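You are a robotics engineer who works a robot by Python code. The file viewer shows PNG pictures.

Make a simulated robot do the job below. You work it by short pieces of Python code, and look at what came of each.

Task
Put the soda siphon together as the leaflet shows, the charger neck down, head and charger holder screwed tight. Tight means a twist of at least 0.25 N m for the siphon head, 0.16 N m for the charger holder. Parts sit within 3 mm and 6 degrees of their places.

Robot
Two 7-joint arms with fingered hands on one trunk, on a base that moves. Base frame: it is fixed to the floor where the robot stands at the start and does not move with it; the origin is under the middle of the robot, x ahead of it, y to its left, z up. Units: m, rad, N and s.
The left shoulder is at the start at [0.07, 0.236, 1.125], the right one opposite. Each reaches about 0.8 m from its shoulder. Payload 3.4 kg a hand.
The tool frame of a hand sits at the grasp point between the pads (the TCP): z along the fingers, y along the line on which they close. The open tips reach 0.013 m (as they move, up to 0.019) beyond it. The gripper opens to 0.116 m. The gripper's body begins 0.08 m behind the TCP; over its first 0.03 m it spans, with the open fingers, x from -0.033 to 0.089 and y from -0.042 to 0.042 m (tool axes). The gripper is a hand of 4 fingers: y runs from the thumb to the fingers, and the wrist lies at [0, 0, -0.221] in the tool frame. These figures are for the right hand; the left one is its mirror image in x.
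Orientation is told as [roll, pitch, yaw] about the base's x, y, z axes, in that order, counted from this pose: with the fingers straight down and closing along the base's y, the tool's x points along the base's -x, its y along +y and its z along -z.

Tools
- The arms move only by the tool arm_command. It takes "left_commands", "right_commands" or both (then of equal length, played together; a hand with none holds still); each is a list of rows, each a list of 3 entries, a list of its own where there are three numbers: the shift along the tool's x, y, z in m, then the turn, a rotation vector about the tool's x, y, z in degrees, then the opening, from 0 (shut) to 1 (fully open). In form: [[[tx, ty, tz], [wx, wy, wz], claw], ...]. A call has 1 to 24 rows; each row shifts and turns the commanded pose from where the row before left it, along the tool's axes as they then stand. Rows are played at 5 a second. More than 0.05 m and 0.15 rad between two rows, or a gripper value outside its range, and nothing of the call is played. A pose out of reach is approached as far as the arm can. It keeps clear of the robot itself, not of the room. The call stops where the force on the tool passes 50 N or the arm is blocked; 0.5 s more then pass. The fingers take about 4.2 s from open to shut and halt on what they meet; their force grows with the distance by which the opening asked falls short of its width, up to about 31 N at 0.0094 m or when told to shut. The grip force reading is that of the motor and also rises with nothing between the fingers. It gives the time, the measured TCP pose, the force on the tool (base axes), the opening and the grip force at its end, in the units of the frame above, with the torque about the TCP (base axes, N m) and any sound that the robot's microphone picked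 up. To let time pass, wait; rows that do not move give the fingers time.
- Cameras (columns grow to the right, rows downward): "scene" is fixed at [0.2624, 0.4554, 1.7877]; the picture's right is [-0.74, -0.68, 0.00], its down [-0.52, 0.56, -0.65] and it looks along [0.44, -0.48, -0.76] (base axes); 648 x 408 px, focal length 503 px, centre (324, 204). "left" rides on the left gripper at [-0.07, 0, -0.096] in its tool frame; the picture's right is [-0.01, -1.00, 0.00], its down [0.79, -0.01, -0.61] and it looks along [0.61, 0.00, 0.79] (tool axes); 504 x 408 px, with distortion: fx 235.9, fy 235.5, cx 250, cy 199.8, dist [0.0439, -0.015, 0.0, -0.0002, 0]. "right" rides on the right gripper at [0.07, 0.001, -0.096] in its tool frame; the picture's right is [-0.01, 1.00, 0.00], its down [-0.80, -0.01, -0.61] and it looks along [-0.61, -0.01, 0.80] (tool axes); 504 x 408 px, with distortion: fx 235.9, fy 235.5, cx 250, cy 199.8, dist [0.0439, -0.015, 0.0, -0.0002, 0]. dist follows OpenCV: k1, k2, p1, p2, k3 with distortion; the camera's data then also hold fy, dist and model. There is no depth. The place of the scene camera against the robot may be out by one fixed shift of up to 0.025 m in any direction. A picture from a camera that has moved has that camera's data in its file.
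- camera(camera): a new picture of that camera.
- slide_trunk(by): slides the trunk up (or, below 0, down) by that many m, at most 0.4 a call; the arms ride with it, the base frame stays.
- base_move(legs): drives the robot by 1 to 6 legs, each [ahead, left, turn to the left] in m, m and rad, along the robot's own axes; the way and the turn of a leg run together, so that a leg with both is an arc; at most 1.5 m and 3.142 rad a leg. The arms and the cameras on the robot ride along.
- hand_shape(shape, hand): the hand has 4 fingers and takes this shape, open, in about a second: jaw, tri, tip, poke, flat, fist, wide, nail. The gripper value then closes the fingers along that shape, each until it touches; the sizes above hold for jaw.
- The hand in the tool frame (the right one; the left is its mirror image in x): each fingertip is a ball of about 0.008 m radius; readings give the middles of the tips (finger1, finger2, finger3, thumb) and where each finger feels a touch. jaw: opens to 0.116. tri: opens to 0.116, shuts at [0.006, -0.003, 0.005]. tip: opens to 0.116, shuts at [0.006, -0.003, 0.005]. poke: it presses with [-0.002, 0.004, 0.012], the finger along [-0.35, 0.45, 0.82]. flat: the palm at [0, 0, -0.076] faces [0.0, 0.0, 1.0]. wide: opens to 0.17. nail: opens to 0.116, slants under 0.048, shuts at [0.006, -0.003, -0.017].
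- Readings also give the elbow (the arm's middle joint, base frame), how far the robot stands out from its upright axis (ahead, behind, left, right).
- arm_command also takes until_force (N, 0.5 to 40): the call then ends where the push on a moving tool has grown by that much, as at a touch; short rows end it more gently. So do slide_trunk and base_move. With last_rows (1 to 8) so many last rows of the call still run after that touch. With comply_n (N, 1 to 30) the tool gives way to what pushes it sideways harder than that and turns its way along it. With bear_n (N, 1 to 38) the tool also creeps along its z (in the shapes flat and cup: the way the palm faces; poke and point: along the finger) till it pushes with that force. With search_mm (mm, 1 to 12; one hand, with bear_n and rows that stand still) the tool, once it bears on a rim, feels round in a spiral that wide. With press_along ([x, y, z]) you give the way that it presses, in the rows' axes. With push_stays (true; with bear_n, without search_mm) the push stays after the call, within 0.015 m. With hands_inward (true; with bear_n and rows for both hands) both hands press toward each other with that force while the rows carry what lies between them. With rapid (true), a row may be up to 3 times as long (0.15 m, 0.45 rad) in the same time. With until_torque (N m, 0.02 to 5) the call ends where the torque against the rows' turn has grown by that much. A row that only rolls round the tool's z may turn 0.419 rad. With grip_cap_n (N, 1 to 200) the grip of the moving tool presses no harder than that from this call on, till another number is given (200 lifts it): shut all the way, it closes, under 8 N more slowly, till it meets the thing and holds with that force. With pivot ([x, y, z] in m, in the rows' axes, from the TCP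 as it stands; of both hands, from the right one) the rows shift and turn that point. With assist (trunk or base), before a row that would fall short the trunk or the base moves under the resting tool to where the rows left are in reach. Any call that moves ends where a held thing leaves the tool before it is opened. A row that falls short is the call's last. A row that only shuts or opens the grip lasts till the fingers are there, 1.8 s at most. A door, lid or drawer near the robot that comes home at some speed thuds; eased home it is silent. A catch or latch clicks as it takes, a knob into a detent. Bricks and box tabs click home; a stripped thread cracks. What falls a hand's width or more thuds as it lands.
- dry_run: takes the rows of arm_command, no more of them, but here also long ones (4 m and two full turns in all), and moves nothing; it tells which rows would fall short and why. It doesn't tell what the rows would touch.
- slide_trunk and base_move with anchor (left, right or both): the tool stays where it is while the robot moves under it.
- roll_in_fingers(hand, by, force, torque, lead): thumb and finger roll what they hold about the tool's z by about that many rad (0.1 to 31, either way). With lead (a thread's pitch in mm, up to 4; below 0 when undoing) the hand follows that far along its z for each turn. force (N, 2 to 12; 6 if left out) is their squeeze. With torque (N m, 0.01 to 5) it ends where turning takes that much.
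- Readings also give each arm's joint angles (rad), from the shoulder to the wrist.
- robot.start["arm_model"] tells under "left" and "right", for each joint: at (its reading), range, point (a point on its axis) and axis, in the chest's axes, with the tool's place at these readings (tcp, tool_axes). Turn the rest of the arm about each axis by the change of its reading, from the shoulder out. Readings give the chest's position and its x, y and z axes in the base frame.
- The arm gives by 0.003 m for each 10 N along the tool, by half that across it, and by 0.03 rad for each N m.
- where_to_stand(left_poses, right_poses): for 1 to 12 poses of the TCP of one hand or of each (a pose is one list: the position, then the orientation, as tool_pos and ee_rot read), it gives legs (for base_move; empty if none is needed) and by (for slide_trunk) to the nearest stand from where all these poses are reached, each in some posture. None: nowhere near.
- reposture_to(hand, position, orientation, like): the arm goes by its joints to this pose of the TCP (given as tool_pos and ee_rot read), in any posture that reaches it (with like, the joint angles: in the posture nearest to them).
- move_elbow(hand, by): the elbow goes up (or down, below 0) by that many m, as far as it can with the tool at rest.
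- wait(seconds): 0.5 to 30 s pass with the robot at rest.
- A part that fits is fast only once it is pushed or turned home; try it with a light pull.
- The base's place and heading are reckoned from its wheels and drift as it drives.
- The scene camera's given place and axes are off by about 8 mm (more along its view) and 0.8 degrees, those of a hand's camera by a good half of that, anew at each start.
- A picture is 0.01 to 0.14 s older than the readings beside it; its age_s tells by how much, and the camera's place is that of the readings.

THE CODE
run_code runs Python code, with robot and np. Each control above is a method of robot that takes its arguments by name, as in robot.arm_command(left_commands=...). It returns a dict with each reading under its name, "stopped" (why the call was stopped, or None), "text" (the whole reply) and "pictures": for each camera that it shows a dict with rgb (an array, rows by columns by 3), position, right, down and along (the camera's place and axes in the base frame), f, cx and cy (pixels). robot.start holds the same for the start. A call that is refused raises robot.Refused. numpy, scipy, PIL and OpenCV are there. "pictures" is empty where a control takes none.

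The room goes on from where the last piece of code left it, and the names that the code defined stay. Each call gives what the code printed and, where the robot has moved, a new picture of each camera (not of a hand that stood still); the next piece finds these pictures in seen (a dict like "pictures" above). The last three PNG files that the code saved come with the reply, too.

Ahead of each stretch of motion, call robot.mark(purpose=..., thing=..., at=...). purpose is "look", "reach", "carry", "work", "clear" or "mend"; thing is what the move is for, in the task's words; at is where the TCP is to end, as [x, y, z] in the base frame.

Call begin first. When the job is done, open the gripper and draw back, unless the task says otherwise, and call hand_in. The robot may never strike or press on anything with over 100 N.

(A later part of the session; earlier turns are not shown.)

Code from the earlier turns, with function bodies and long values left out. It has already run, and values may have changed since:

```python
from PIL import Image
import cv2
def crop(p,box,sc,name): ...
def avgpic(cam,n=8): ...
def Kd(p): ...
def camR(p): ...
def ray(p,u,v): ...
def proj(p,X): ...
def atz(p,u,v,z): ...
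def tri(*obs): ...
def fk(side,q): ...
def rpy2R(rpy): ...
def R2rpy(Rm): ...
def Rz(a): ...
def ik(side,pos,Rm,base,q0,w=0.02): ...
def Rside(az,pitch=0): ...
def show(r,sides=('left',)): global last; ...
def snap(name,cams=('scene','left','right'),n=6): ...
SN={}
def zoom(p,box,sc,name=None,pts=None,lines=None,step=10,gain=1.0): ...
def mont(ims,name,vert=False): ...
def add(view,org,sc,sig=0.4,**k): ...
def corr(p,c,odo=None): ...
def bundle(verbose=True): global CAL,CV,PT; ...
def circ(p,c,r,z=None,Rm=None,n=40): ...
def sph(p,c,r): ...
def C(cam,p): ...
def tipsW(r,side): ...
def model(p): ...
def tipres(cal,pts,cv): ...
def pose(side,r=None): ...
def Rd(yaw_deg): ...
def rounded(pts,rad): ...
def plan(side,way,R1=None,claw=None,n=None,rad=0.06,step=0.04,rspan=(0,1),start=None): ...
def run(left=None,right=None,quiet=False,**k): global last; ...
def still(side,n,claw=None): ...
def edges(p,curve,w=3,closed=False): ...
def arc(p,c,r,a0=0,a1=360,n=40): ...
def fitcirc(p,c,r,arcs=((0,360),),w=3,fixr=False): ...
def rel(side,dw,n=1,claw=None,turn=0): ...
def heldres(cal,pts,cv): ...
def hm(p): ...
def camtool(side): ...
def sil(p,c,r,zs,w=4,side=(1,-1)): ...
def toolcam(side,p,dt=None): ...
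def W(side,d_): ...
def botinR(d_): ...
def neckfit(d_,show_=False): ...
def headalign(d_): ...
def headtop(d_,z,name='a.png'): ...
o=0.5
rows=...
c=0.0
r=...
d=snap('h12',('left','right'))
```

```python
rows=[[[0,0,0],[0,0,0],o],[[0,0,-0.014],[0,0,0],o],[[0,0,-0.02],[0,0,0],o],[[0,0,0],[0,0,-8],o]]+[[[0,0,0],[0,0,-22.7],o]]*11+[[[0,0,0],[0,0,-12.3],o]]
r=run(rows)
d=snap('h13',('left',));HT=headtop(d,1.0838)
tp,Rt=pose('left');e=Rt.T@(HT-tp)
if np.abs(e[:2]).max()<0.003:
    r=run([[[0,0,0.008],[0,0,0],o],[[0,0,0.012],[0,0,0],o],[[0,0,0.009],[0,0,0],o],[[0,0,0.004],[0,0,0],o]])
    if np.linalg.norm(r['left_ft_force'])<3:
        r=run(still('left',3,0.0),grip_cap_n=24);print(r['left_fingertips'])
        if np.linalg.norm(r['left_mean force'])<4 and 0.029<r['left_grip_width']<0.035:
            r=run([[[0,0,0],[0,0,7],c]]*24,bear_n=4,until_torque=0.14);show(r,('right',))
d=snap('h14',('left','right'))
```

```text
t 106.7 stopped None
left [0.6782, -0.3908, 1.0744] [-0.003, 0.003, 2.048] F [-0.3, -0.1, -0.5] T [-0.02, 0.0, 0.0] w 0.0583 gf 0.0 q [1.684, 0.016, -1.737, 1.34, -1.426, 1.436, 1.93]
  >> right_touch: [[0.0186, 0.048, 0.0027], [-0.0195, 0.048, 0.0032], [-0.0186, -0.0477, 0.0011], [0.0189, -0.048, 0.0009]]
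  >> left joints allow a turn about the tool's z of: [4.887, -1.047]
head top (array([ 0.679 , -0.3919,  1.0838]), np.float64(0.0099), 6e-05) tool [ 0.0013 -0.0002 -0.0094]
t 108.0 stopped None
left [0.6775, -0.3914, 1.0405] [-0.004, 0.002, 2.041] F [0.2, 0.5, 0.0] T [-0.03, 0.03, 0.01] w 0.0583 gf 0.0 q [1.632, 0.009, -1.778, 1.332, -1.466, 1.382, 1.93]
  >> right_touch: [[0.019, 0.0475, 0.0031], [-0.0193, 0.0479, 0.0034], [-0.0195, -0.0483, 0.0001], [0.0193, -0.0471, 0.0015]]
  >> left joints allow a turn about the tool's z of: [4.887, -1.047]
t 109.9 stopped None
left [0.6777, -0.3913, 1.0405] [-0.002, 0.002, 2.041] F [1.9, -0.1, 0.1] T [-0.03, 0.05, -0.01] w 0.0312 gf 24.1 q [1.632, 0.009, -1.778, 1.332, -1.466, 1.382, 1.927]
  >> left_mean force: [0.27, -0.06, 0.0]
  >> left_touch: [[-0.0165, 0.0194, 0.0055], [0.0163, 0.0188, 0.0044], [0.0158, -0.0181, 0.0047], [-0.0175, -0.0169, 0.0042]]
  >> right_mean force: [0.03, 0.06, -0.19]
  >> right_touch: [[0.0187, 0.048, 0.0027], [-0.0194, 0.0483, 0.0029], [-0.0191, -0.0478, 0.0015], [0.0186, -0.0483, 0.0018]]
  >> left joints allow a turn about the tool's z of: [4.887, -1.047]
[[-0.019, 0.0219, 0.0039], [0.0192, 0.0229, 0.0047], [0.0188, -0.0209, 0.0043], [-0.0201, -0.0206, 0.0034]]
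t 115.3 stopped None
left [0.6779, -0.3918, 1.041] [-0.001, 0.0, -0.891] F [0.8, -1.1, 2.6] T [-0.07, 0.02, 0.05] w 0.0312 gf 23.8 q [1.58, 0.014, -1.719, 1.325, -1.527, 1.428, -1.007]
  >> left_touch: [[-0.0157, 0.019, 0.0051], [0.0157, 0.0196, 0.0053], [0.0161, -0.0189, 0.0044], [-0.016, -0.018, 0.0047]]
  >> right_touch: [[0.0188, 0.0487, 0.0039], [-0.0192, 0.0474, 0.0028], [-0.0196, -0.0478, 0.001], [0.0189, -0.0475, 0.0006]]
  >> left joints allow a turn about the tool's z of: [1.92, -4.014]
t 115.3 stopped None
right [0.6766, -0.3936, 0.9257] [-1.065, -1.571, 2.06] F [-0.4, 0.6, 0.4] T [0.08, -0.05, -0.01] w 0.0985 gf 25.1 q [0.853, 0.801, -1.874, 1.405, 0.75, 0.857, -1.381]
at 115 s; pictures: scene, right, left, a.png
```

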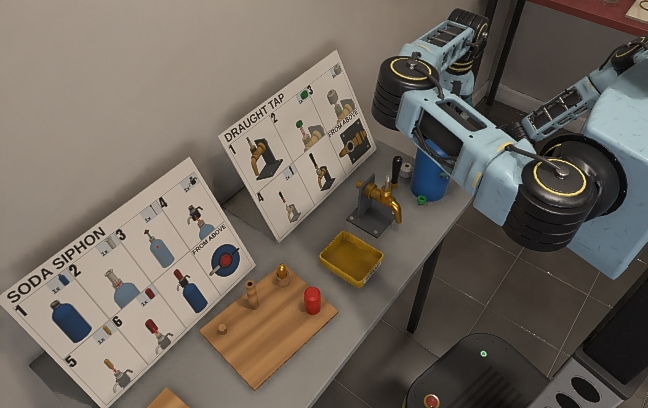

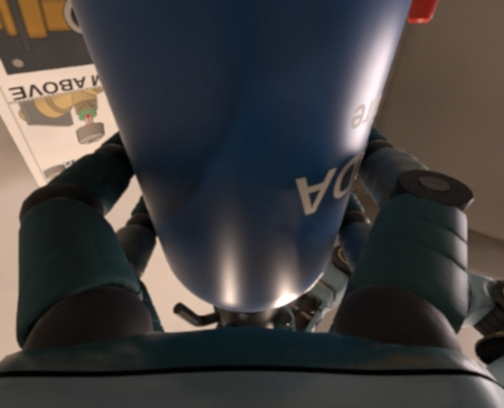

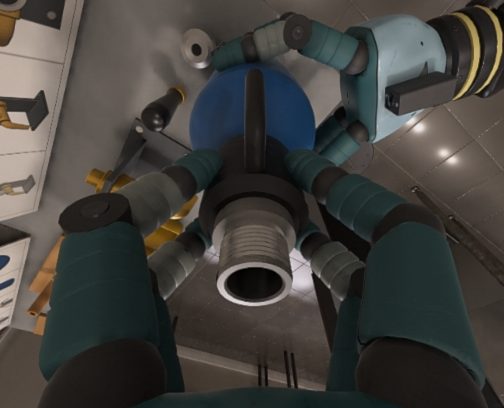

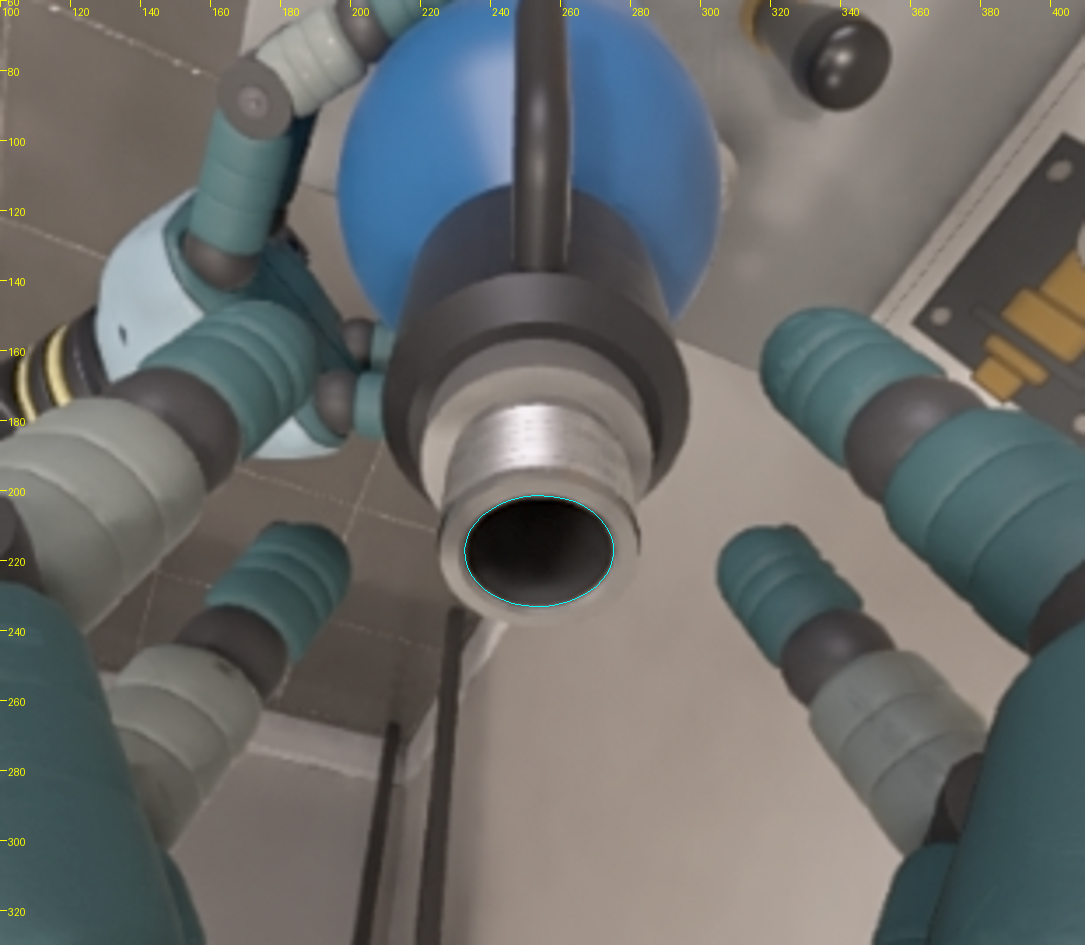

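```python
ims=[]
for k in ['h7','h8','h9','h10','h11','h12','h14']:
    a=SN[k]['right']['rgb'].astype(float).mean(2)
    print(k,a[310:322,246:252].mean(1).round(0))
    ims.append(zoom(SN[k]['right'],(205,295,295,335),6,gain=1.5))
mont(ims[:4],'t1.png',True);mont(ims[4:],'t2.png',True);mont([Image.open('t1.png'),Image.open('t2.png')],'a.png')
for k in ['h3','h7','h8','h9','h10','h11','h12','h13','h14']:
    r_=SN[k]['r'];q=toolcam('left',SN[k]['left'])
    z0=-0.01 if k in('h10','h13') else -0.043
    f=fitcirc(q,[0.001,0,z0],0.0097,w=5)
    zc=q['position'][2]; zt=zc+(z0-zc)*0.00965/f[1]
    pk=fk('left',r_['left_joint angles'])[0]
    print(k,'tcp z',r_['left_tool_pos'][2],'fk z',round(pk[2],4),'chest',r_['chest position'][2],'px',proj(q,f[0]).round(1),'r',f[1],'top z',round(r_['left_tool_pos'][2]-zt,4), 'on-axis z',round(r_['left_tool_pos'][2]-(zc+(z0-zc)*(0-q['position'][0])/(f[0][0]-q['position'][0])),4))
mont([zoom(SN[k]['left'],(180,40,330,250),5,gain=1.4) for k in ['h10','h13']],'b.png')
import os;os.remove('t1.png');os.remove('t2.png')
```

```text
h7 [86. 84. 64. 34. 12.  9. 21. 38. 50. 52. 50. 47.]
h8 [84. 81. 62. 32. 10. 13. 33. 53. 63. 65. 66. 66.]
h9 [81. 78. 57. 27. 13. 32. 53. 62. 62. 61. 59. 57.]
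h10 [80. 76. 56. 26. 13. 33. 54. 64. 66. 66. 66. 66.]
h11 [84. 81. 62. 32. 11. 11. 18. 22. 23. 23. 23. 22.]
h12 [89. 87. 66. 35. 35. 55. 62. 61. 59. 57. 54. 52.]
h14 [86. 81. 59. 34. 33. 37. 36. 34. 32. 29. 26. 24.]
h3 tcp z 0.8405 fk z -0.4625 chest 1.3045 px [256.5 278.7] r 0.00925 top z 0.8814 on-axis z 0.8829
h7 tcp z 1.0459 fk z -0.2558 chest 1.3052 px [257.5 279.8] r 0.00932 top z 1.0872 on-axis z 1.0887
h8 tcp z 1.0455 fk z -0.2566 chest 1.3048 px [257.  279.7] r 0.00938 top z 1.0871 on-axis z 1.0883
h9 tcp z 1.0438 fk z -0.2577 chest 1.3048 px [256.9 280.2] r 0.00936 top z 1.0853 on-axis z 1.0868
h10 tcp z 1.0764 fk z -0.2256 chest 1.3051 px [255.3 217.7] r 0.00963 top z 1.0862 on-axis z 1.0869
h11 tcp z 1.044 fk z -0.2597 chest 1.3061 px [255.3 281.6] r 0.00969 top z 1.0872 on-axis z 1.0875
h12 tcp z 1.0412 fk z -0.2613 chest 1.3058 px [254.8 282.3] r 0.00973 top z 1.0846 on-axis z 1.085
h13 tcp z 1.0744 fk z -0.2298 chest 1.3067 px [254.1 218.4] r 0.0098 top z 1.0856 on-axis z 1.0853
h14 tcp z 1.041 fk z -0.2632 chest 1.307 px [254.6 286.2] r 0.01084 top z 1.0893 on-axis z 1.0863
at 115 s; pictures: a.png, b.png
```

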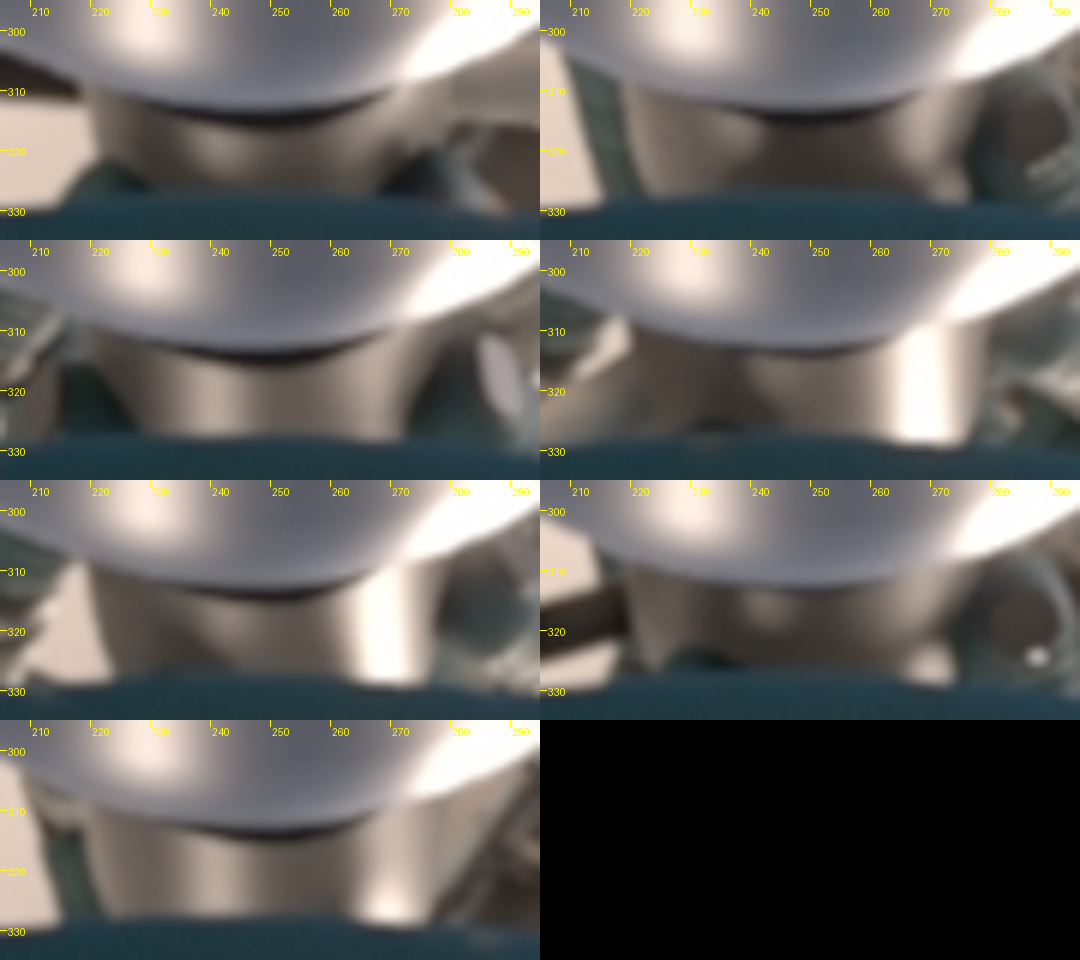

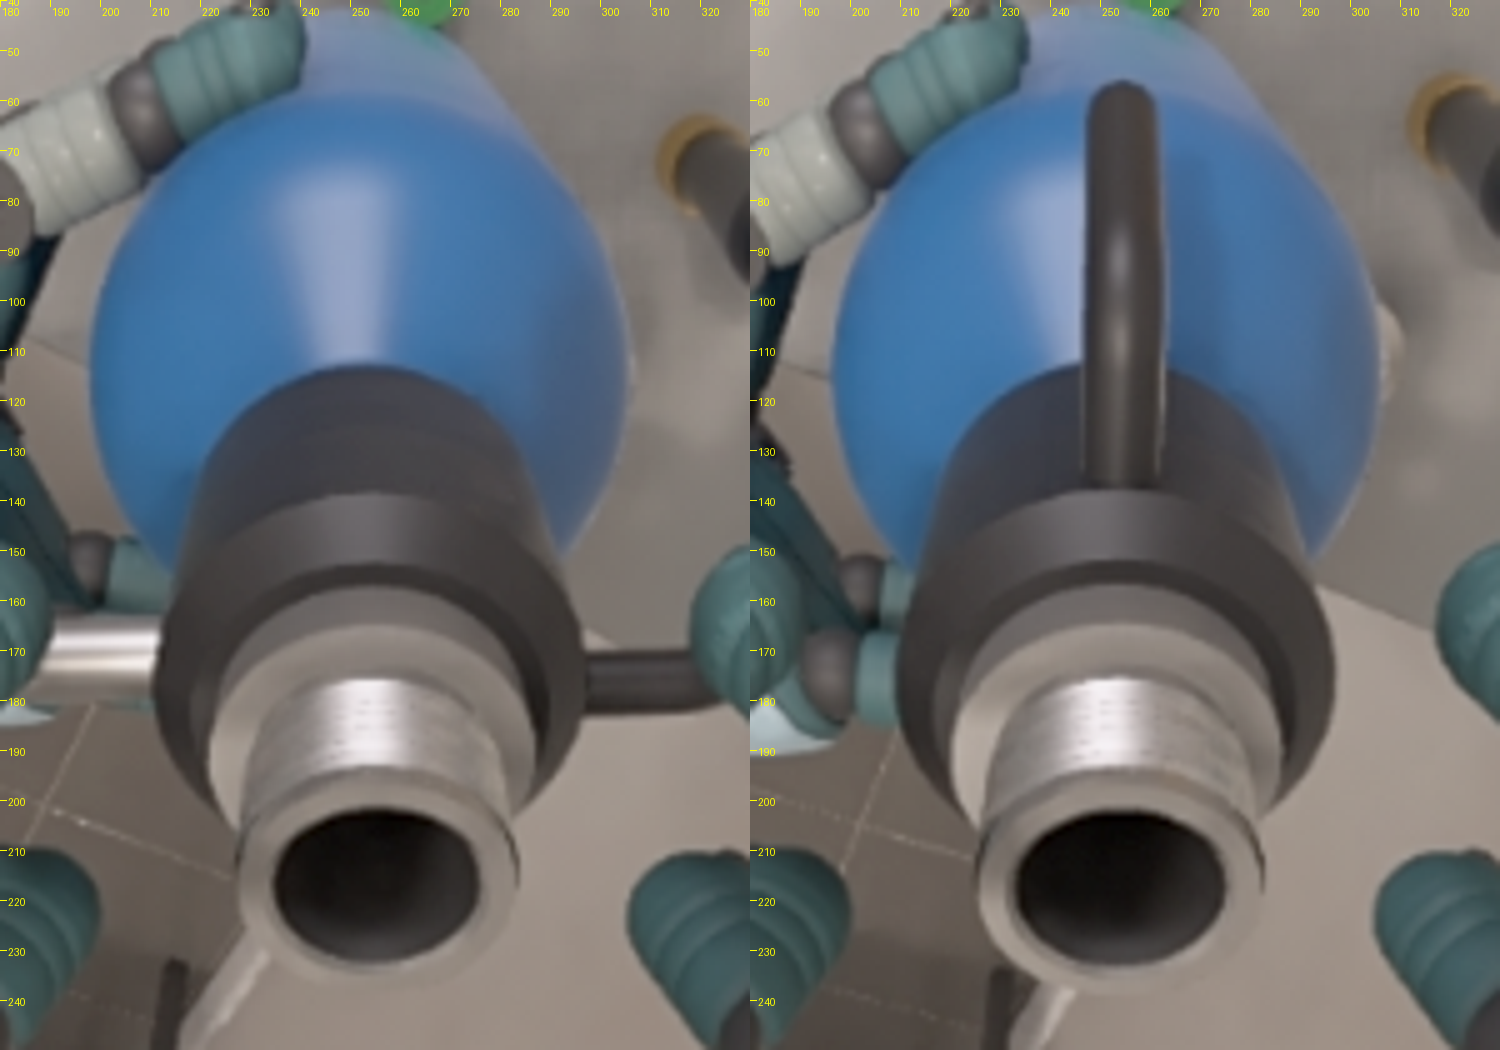

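```python
r=run([[[0,0,0],[0,0,7],c]]*15,bear_n=4,until_torque=0.14);show(r,('right',))
d=snap('h15',('left','right'))
```

```text
t 118.9 stopped None
left [0.6777, -0.3918, 1.0405] [-0.002, 0.003, -2.725] F [-1.1, 1.4, 4.1] T [0.0, 0.1, 0.06] w 0.0312 gf 23.9 q [1.566, 0.012, -1.703, 1.321, -1.55, 1.443, -2.836]
  >> left_touch: [[-0.0164, 0.0179, 0.0051], [0.0159, 0.0193, 0.0051], [0.0171, -0.0196, 0.0051], [-0.0159, -0.018, 0.0058]]
  >> right_touch: [[0.0185, 0.048, 0.0023], [-0.0187, 0.048, 0.0028], [-0.0187, -0.048, 0.001], [0.0191, -0.0488, 0.0007]]
  >> left joints allow a turn about the tool's z of: [0.0, -5.76]
t 118.9 stopped None
right [0.6768, -0.3938, 0.9257] [-0.728, -1.569, 1.722] F [0.5, -1.6, -0.7] T [0.05, -0.04, -0.01] w 0.0984 gf 25.1 q [0.855, 0.803, -1.874, 1.403, 0.749, 0.859, -1.379]
at 119 s; pictures: scene, right, left
```

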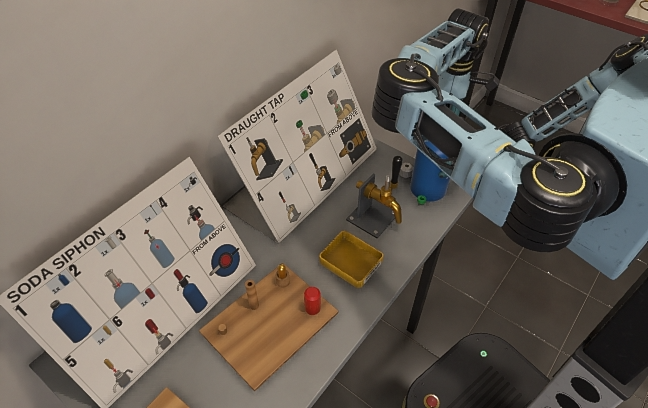

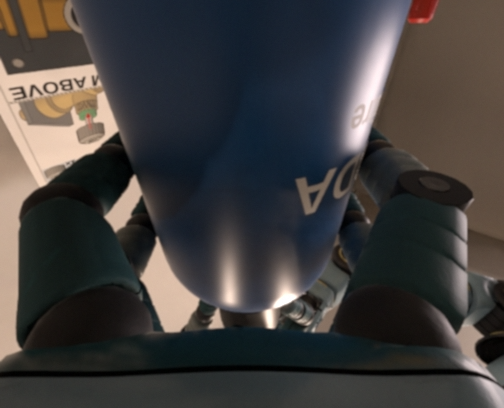

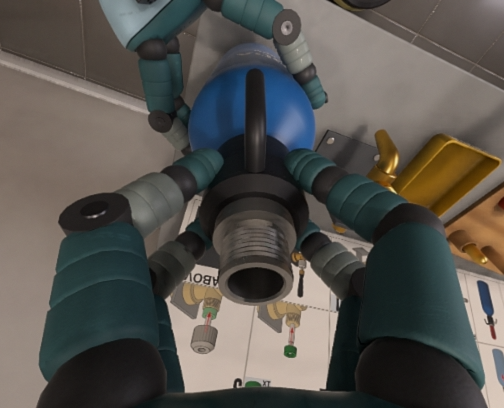

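```python
r=run(rows)
d=snap('h16',('left',));HT=headtop(d,1.0838)
tp,Rt=pose('left');e=Rt.T@(HT-tp)
if np.abs(e[:2]).max()<0.003:
    r=run([[[0,0,0.008],[0,0,0],o],[[0,0,0.012],[0,0,0],o],[[0,0,0.009],[0,0,0],o],[[0,0,0.004],[0,0,0],o]])
    if np.linalg.norm(r['left_ft_force'])<3:
        r=run(still('left',3,0.0),grip_cap_n=24);print(r['left_fingertips'])
        snap('h16b',('left','right'))
        if np.linalg.norm(r['left_mean force'])<4 and 0.029<r['left_grip_width']<0.035:
            r=run([[[0,0,0],[0,0,7],c]]*24,bear_n=4,until_torque=0.14);show(r,('right',))
d=snap('h17',('left','right'))
```

```text
t 123.5 stopped None
left [0.6784, -0.392, 1.0718] [-0.006, -0.004, 1.992] F [0.3, -0.1, -1.0] T [0.01, -0.01, -0.03] w 0.0584 gf 0.1 q [1.695, 0.009, -1.754, 1.333, -1.414, 1.426, 1.873]
  >> right_touch: [[0.0193, 0.0474, 0.0029], [-0.0186, 0.0483, 0.0019], [-0.0187, -0.0475, 0.001], [0.0191, -0.0482, 0.0005]]
  >> left joints allow a turn about the tool's z of: [4.887, -1.222]
head top (array([ 0.6775, -0.3912,  1.0838]), np.float64(0.00956), 4e-05) tool [-0.0012  0.0004 -0.012 ]
t 124.6 stopped None
left [0.6783, -0.3905, 1.039] [-0.003, -0.001, 1.987] F [-0.3, 0.5, -0.1] T [0.0, -0.01, 0.01] w 0.0584 gf 0.1 q [1.641, 0.0, -1.796, 1.323, -1.452, 1.372, 1.871]
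  >> right_touch: [[0.0186, 0.047, 0.0027], [-0.0196, 0.0482, 0.0021], [-0.0191, -0.048, 0.0013], [0.0189, -0.0476, 0.0009]]
  >> left joints allow a turn about the tool's z of: [4.712, -1.047]
t 126.6 stopped None
left [0.6781, -0.3906, 1.0385] [-0.003, -0.001, 1.987] F [0.4, 0.2, -0.1] T [-0.02, -0.01, -0.05] w 0.0304 gf 16.6 q [1.639, 0.0, -1.796, 1.325, -1.452, 1.37, 1.871]
  >> left_mean force: [0.29, 0.19, 0.12]
  >> left_touch: [[-0.016, 0.0195, 0.0051], [0.0164, 0.0184, 0.0046], [0.0158, -0.0179, 0.0048], [-0.0161, -0.0177, 0.0045]]
  >> right_mean force: [1.08, -0.08, 0.19]
  >> right_touch: [[0.0197, 0.0474, 0.003], [-0.0201, 0.0482, 0.003], [-0.0188, -0.049, 0.001], [0.0192, -0.0473, 0.0009]]
  >> left joints allow a turn about the tool's z of: [4.712, -1.047]
[[-0.0186, 0.0238, 0.0052], [0.0189, 0.0226, 0.0048], [0.0189, -0.0226, 0.0042], [-0.019, -0.0226, 0.0044]]
t 132.0 stopped None
left [0.6764, -0.3909, 1.0369] [0.003, 0.001, -0.945] F [-1.9, 0.9, 2.6] T [0.02, 0.03, 0.04] w 0.031 gf 24.4 q [1.583, 0.01, -1.733, 1.323, -1.522, 1.415, -1.059]
  >> left_touch: [[-0.0165, 0.0186, 0.0053], [0.0156, 0.0188, 0.0052], [0.0166, -0.018, 0.005], [-0.0169, -0.0179, 0.0056]]
  >> right_touch: [[0.0185, 0.0478, 0.0025], [-0.0182, 0.0483, 0.0033], [-0.0185, -0.048, 0.0013], [0.0193, -0.0485, 0.0013]]
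  >> left joints allow a turn about the tool's z of: [1.92, -4.014]
t 132.0 stopped None
right [0.6775, -0.3935, 0.9239] [0.375, -1.57, 0.62] F [2.6, -0.4, -1.0] T [0.05, 0.02, -0.01] w 0.0979 gf 25.2 q [0.855, 0.801, -1.874, 1.401, 0.749, 0.859, -1.377]
at 132 s; pictures: scene, right, left, a.png
```

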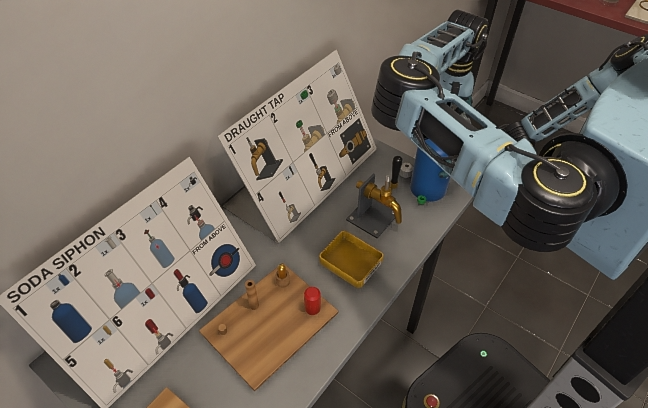

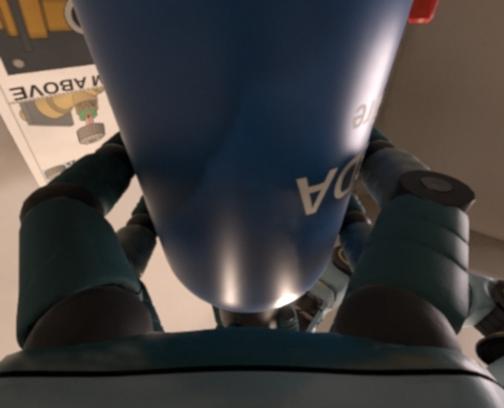

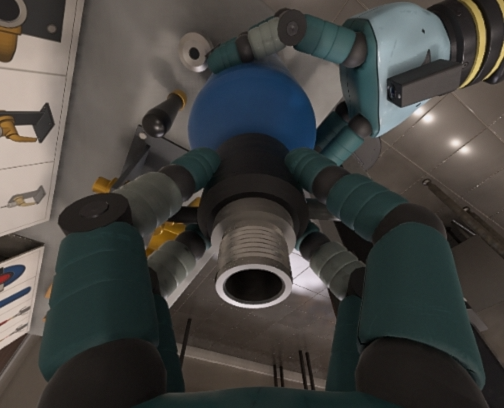

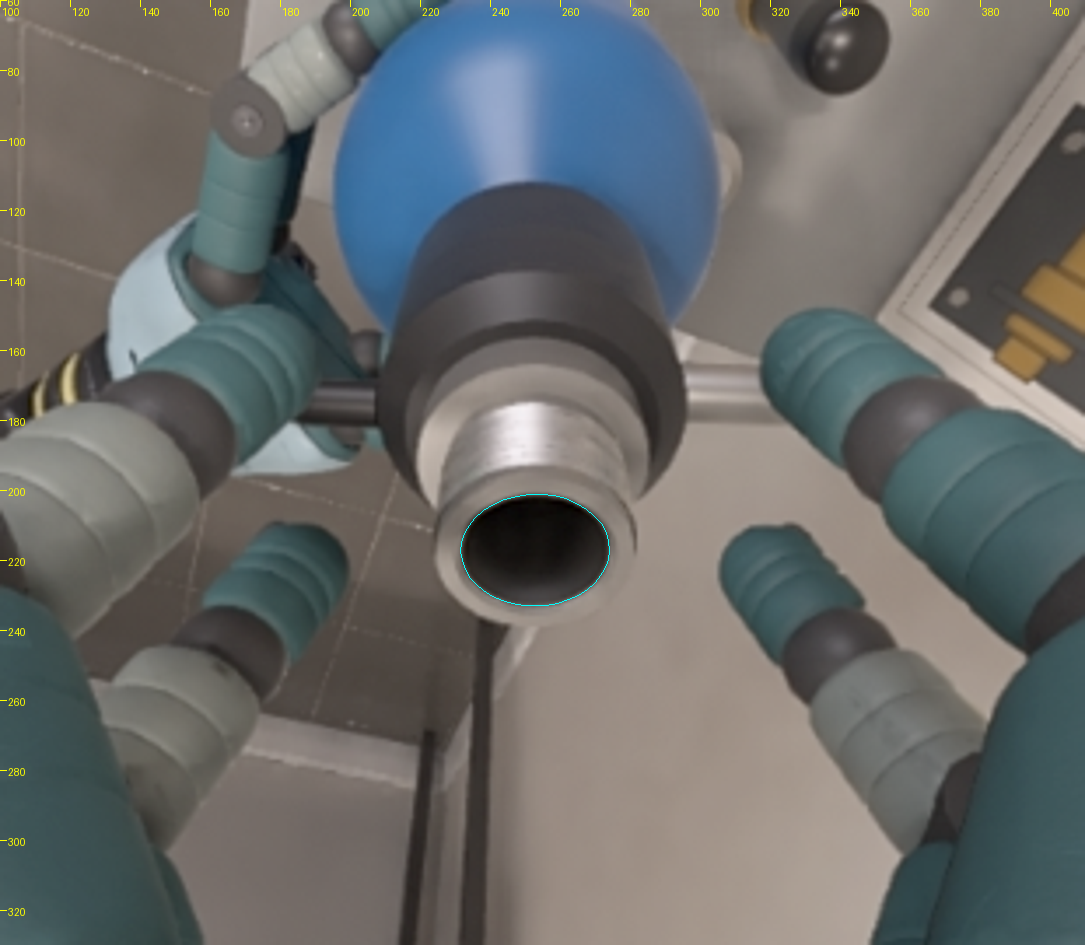

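```python
r=run([[[0,0,0],[0,0,6.8],c]]*15,bear_n=4,until_torque=0.14);show(r,('right',))
d=snap('h18',('left','right'))
```

```text
t 135.8 stopped stopped in row 15 (left hand): the torque grew by the amount asked; the commanded pose is now the measured one
left [0.6769, -0.3908, 1.0369] [-0.004, 0.001, -2.69] F [0.5, 0.0, 0.8] T [0.04, 0.02, 0.04] w 0.0304 gf 24.2 q [1.567, 0.014, -1.712, 1.325, -1.543, 1.435, -2.803]
  >> left_touch: [[-0.0156, 0.0184, 0.0051], [0.0162, 0.0189, 0.0046], [0.016, -0.0174, 0.0058], [-0.0167, -0.0182, 0.0037]]
  >> right_touch: [[0.0191, 0.0488, 0.0022], [-0.019, 0.0483, 0.0032], [-0.0193, -0.0484, 0.0009], [0.0173, -0.0481, 0.0005]]
  >> left joints allow a turn about the tool's z of: [0.175, -5.76]
  >> stopped in row 15 (left hand): the torque grew by the amount asked; the commanded pose is now the measured one
t 135.8 stopped stopped in row 15 (left hand): the torque grew by the amount asked; the commanded pose is now the measured one
right [0.6773, -0.3938, 0.9237] [1.23, -1.569, -0.237] F [-0.5, -0.3, 0.2] T [0.05, 0.0, -0.12] w 0.0979 gf 25.2 q [0.853, 0.805, -1.873, 1.407, 0.752, 0.857, -1.382]
at 136 s; pictures: scene, right, left
```

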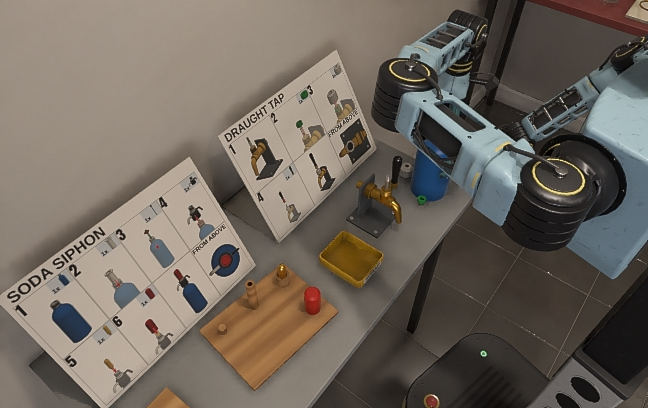

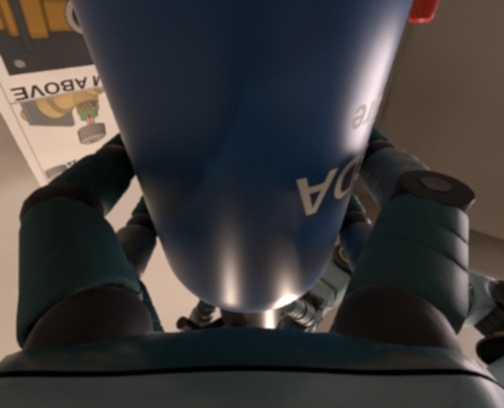

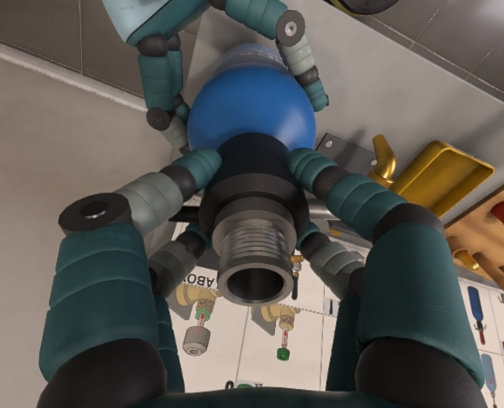

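```python
r=run([[[0,0,0],[0,0,1.0],c]]*4,bear_n=3,until_torque=0.33);show(r,('right',))
def torq(n=8):
    a=[robot.camera(camera='left') for i in range(n)]
    print([k for k in a[0].keys()][:6])
    if 'left_wrist_torque' in a[0]:
        print('L',np.mean([x['left_wrist_torque'] for x in a],0),'R',np.mean([x['right_wrist_torque'] for x in a],0))
torq(2)
```

```text
t 137.6 stopped None
left [0.6768, -0.3909, 1.0367] [-0.003, 0.001, -2.759] F [0.7, -0.1, 4.8] T [0.04, 0.02, 0.33] w 0.0306 gf 23.9 q [1.564, 0.012, -1.71, 1.321, -1.543, 1.435, -2.873]
  >> left_touch: [[-0.016, 0.0186, 0.0052], [0.0152, 0.0174, 0.0048], [0.016, -0.0182, 0.0046], [-0.0167, -0.0177, 0.0047]]
  >> right_touch: [[0.0191, 0.0481, 0.0026], [-0.0189, 0.048, 0.0032], [-0.0192, -0.0481, 0.0008], [0.0175, -0.0479, 0.0008]]
  >> left joints allow a turn about the tool's z of: [0.0, -5.934]
t 137.6 stopped None
right [0.6772, -0.3938, 0.9238] [1.097, -1.571, -0.107] F [0.9, -1.9, -0.7] T [0.02, 0.03, -0.24] w 0.0979 gf 24.6 q [0.85, 0.805, -1.871, 1.408, 0.756, 0.855, -1.386]
['stopped', 'text', 'taken', 'pictures']
at 138 s; pictures: scene, right, left
```

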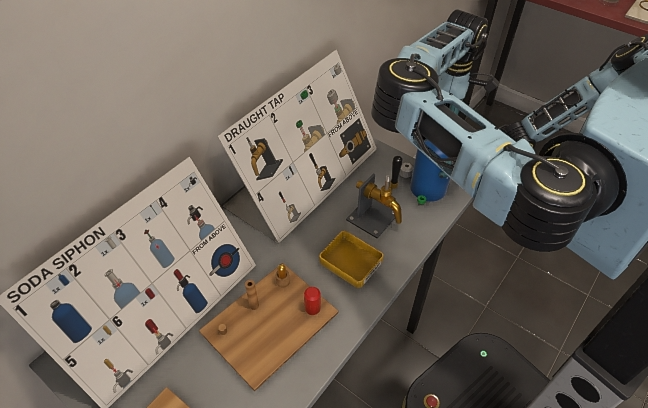

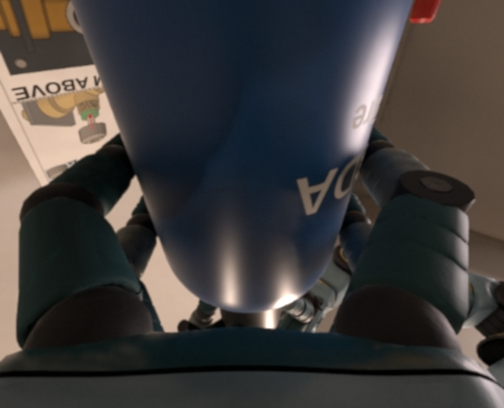

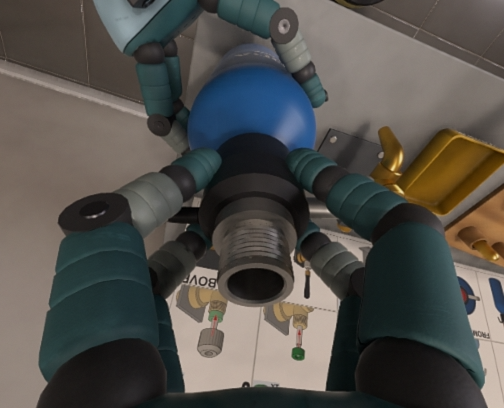

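```python
r=run([[[0,0,0],[0,0,0.75],c]]*2,bear_n=3,until_torque=0.2);show(r,('right',))
r=robot.wait(seconds=0.5);show(r,('left','right'))
d=snap('h19',('left','right'))
```

```text
t 138.6 stopped None
left [0.6769, -0.391, 1.0368] [-0.001, 0.0, -2.782] F [-0.5, 1.1, 4.0] T [0.03, 0.07, 0.33] w 0.0307 gf 24.2 q [1.564, 0.014, -1.71, 1.319, -1.545, 1.433, -2.897]
  >> left_touch: [[-0.0158, 0.0185, 0.0055], [0.0161, 0.0181, 0.0051], [0.0163, -0.0182, 0.0054], [-0.0164, -0.0177, 0.005]]
  >> right_touch: [[0.0186, 0.0485, 0.0033], [-0.0188, 0.0482, 0.0031], [-0.019, -0.0477, 0.0013], [0.0173, -0.0484, 0.0008]]
  >> left joints allow a turn about the tool's z of: [0.0, -5.934]
t 138.6 stopped None
right [0.6772, -0.3938, 0.9238] [1.036, -1.569, -0.045] F [0.2, -1.0, 0.9] T [0.04, 0.01, -0.22] w 0.0979 gf 24.2 q [0.85, 0.805, -1.871, 1.407, 0.756, 0.855, -1.384]
t 139.1 stopped None
left [0.6769, -0.391, 1.0367] [-0.003, 0.0, -2.782] F [-1.2, 1.4, 4.6] T [0.02, 0.07, 0.34] w 0.0307 gf 24.0 q [1.564, 0.012, -1.71, 1.319, -1.545, 1.433, -2.897]
right [0.6772, -0.3938, 0.9238] [1.072, -1.569, -0.085] F [0.5, -2.0, 0.3] T [0.05, 0.04, -0.24] w 0.0979 gf 25.0 q [0.85, 0.805, -1.871, 1.407, 0.756, 0.855, -1.384]
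at 139 s; pictures: scene
```

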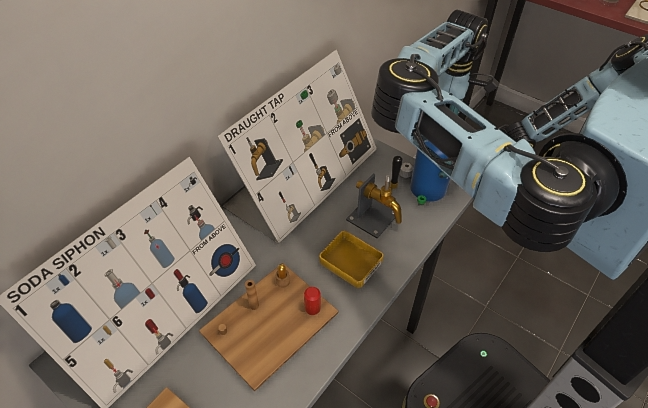

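```python
def shift(a,b,box):
    A=a['rgb'][box[1]:box[3],box[0]:box[2]].mean(2).astype(np.float32);Bm=b['rgb'][box[1]:box[3],box[0]:box[2]].mean(2).astype(np.float32)
    return np.round(cv2.phaseCorrelate(A,Bm,cv2.createHanningWindow(A.shape[::-1],cv2.CV_32F))[0],2)
for k in ['h7','h17','h18','h19']:
    print(k,'label',shift(SN['b3']['right'],SN[k]['right'],(285,160,335,220)),'bg',shift(SN['b3']['right'],SN[k]['right'],(0,60,80,140)))
mont([zoom(SN[k]['left'],(160,170,350,250),8,gain=1.5) for k in ['h17','h18','h19']],'a.png',True)
```

```text
h7 label [-0.32 -0.05] bg [ 0.79 -0.11]
h17 label [1.63 0.22] bg [ 0.93 -0.01]
h18 label [2.02 0.33] bg [1.87 0.12]
h19 label [1.95 0.43] bg [3.24 0.03]
at 139 s; pictures: a.png
```

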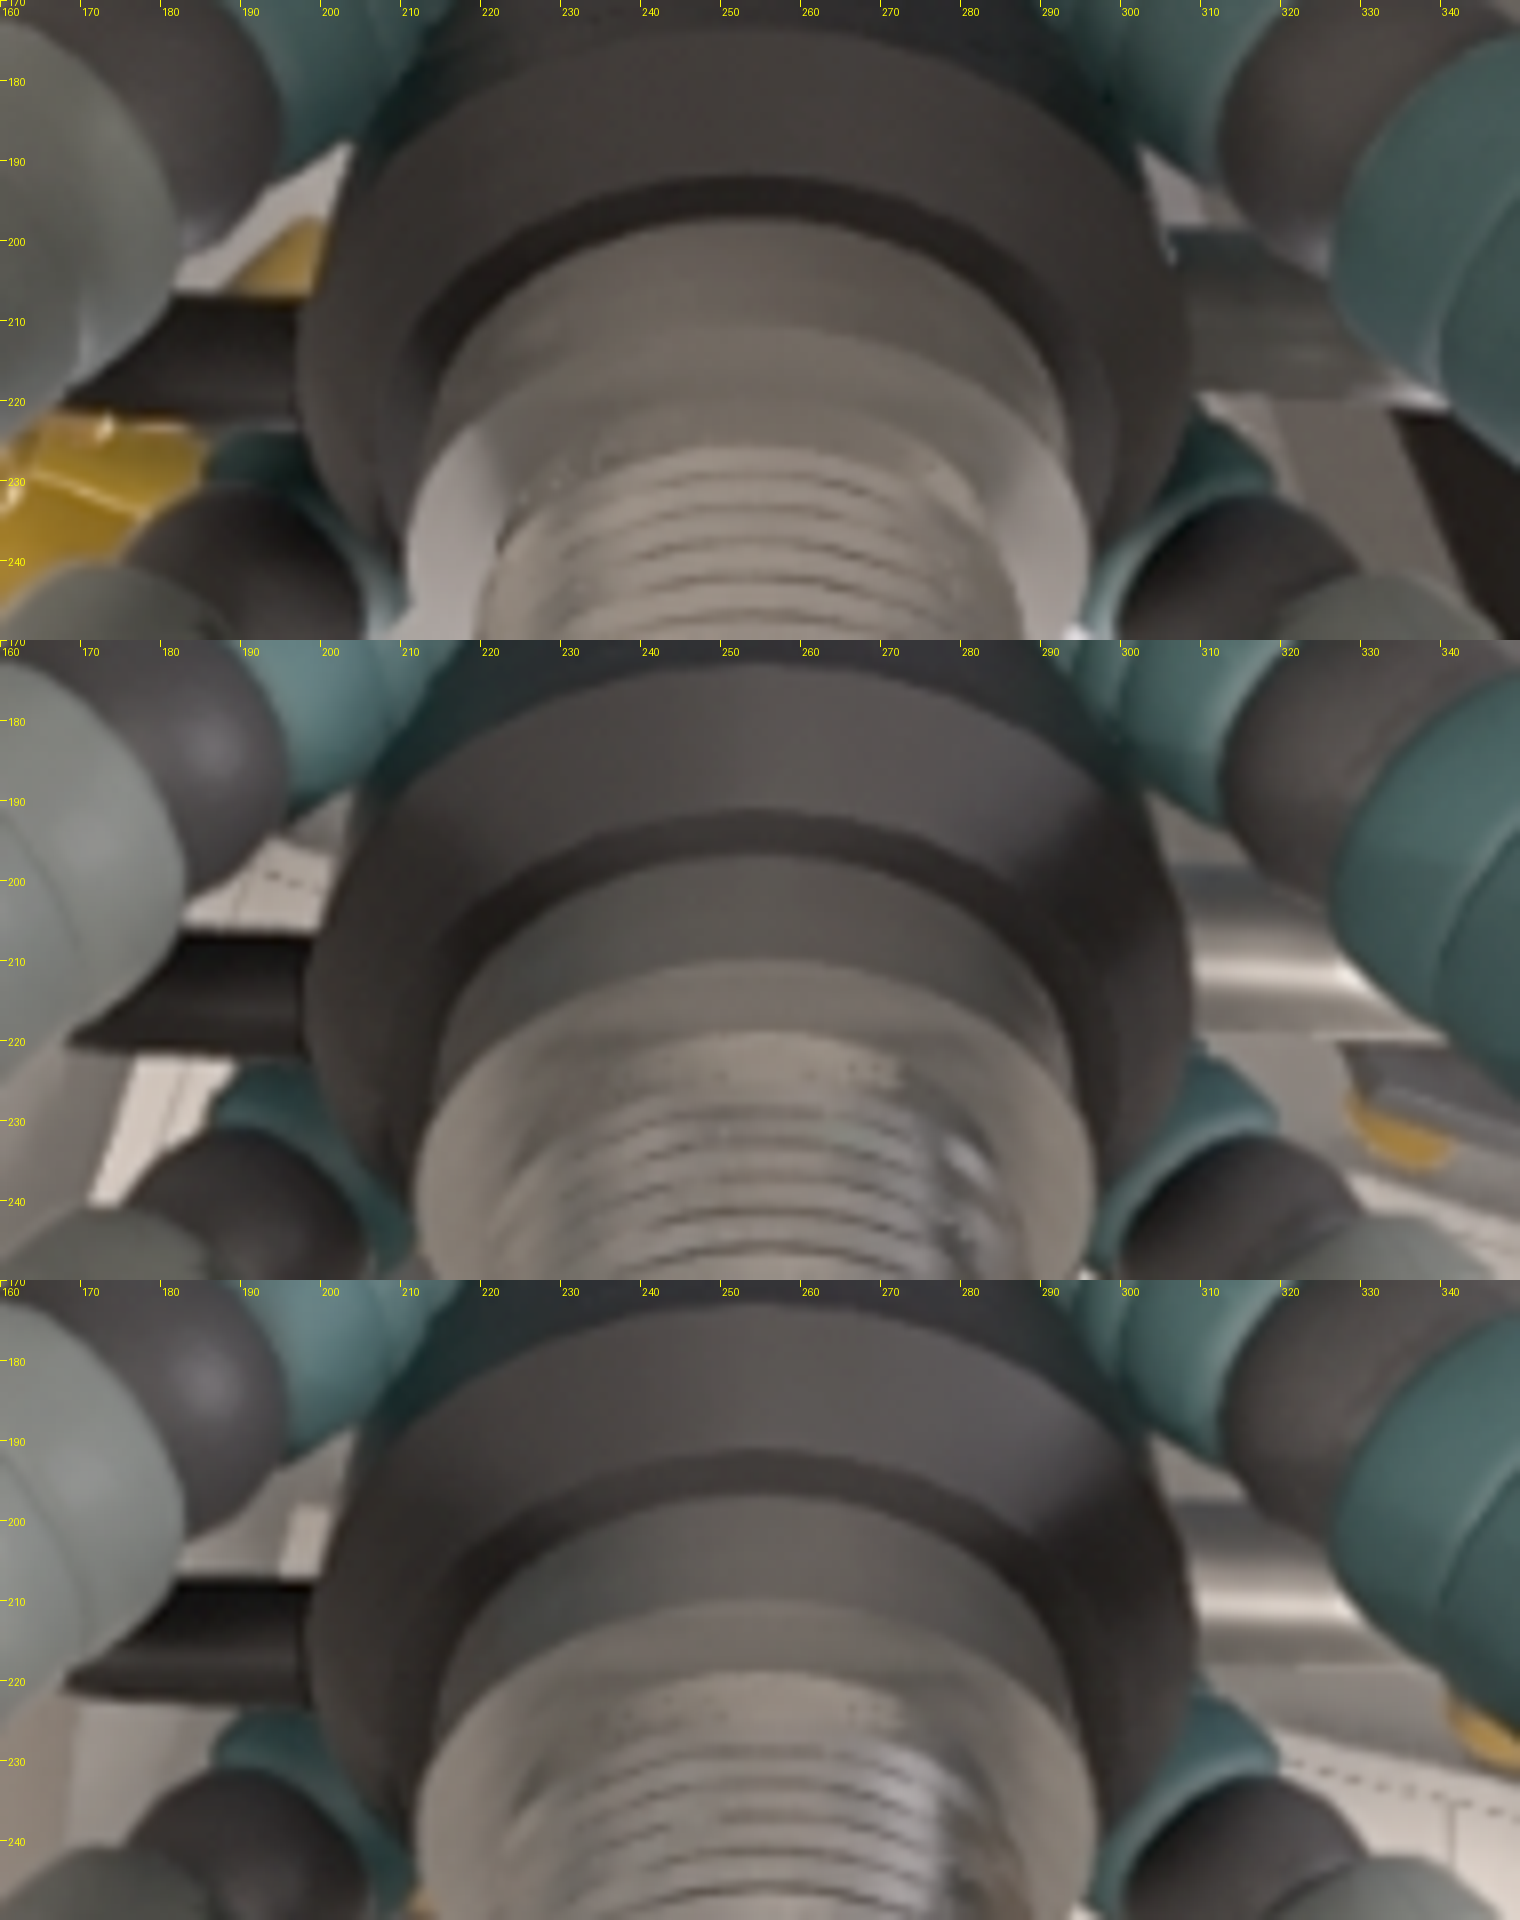

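```python
r=run([[[0,0,0],[0,0,0.85],c]]*3,bear_n=3,until_torque=0.15);show(r,('right',))
d=snap('h20',('left','right'))
print(headtop(d,1.0815))
# charger position from the earlier close pictures
ims=[]
for k,box in [('ri1',(295,45,355,105)),('ri3',(300,50,360,110)),('sl1',(0,150,60,210))]:
    ims.append(zoom(SN[k]['left'],box,9,gain=1.3))
mont(ims,'b.png');zoom(SN['h4']['scene'],(265,255,300,295),18,'c.png',gain=1.3)
```

```text
t 140.3 stopped None
left [0.6768, -0.391, 1.0367] [-0.003, -0.003, -2.826] F [0.7, 0.3, 4.6] T [0.01, 0.02, 0.42] w 0.0305 gf 23.9 q [1.564, 0.014, -1.71, 1.319, -1.543, 1.435, -2.943]
  >> left_touch: [[-0.0165, 0.0191, 0.005], [0.0163, 0.018, 0.0055], [0.0161, -0.0178, 0.0048], [-0.0154, -0.0179, 0.0049]]
  >> right_touch: [[0.019, 0.0481, 0.003], [-0.0194, 0.0483, 0.0038], [-0.0185, -0.0481, 0.0009], [0.0182, -0.048, 0.0016]]
  >> left joints allow a turn about the tool's z of: [0.0, -5.934]
t 140.3 stopped None
right [0.6771, -0.3939, 0.9238] [1.132, -1.57, -0.144] F [0.3, -1.3, -0.1] T [0.06, 0.01, -0.26] w 0.0979 gf 25.1 q [0.85, 0.805, -1.869, 1.408, 0.757, 0.853, -1.388]
head top (array([ 0.677 , -0.3909,  1.0815]), np.float64(0.00962), 6e-05) tool [ 0.0001 -0.0002 -0.0448]
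[ 0.677  -0.3909  1.0815]
at 140 s; pictures: scene, right, a.png, b.png, c.png
```

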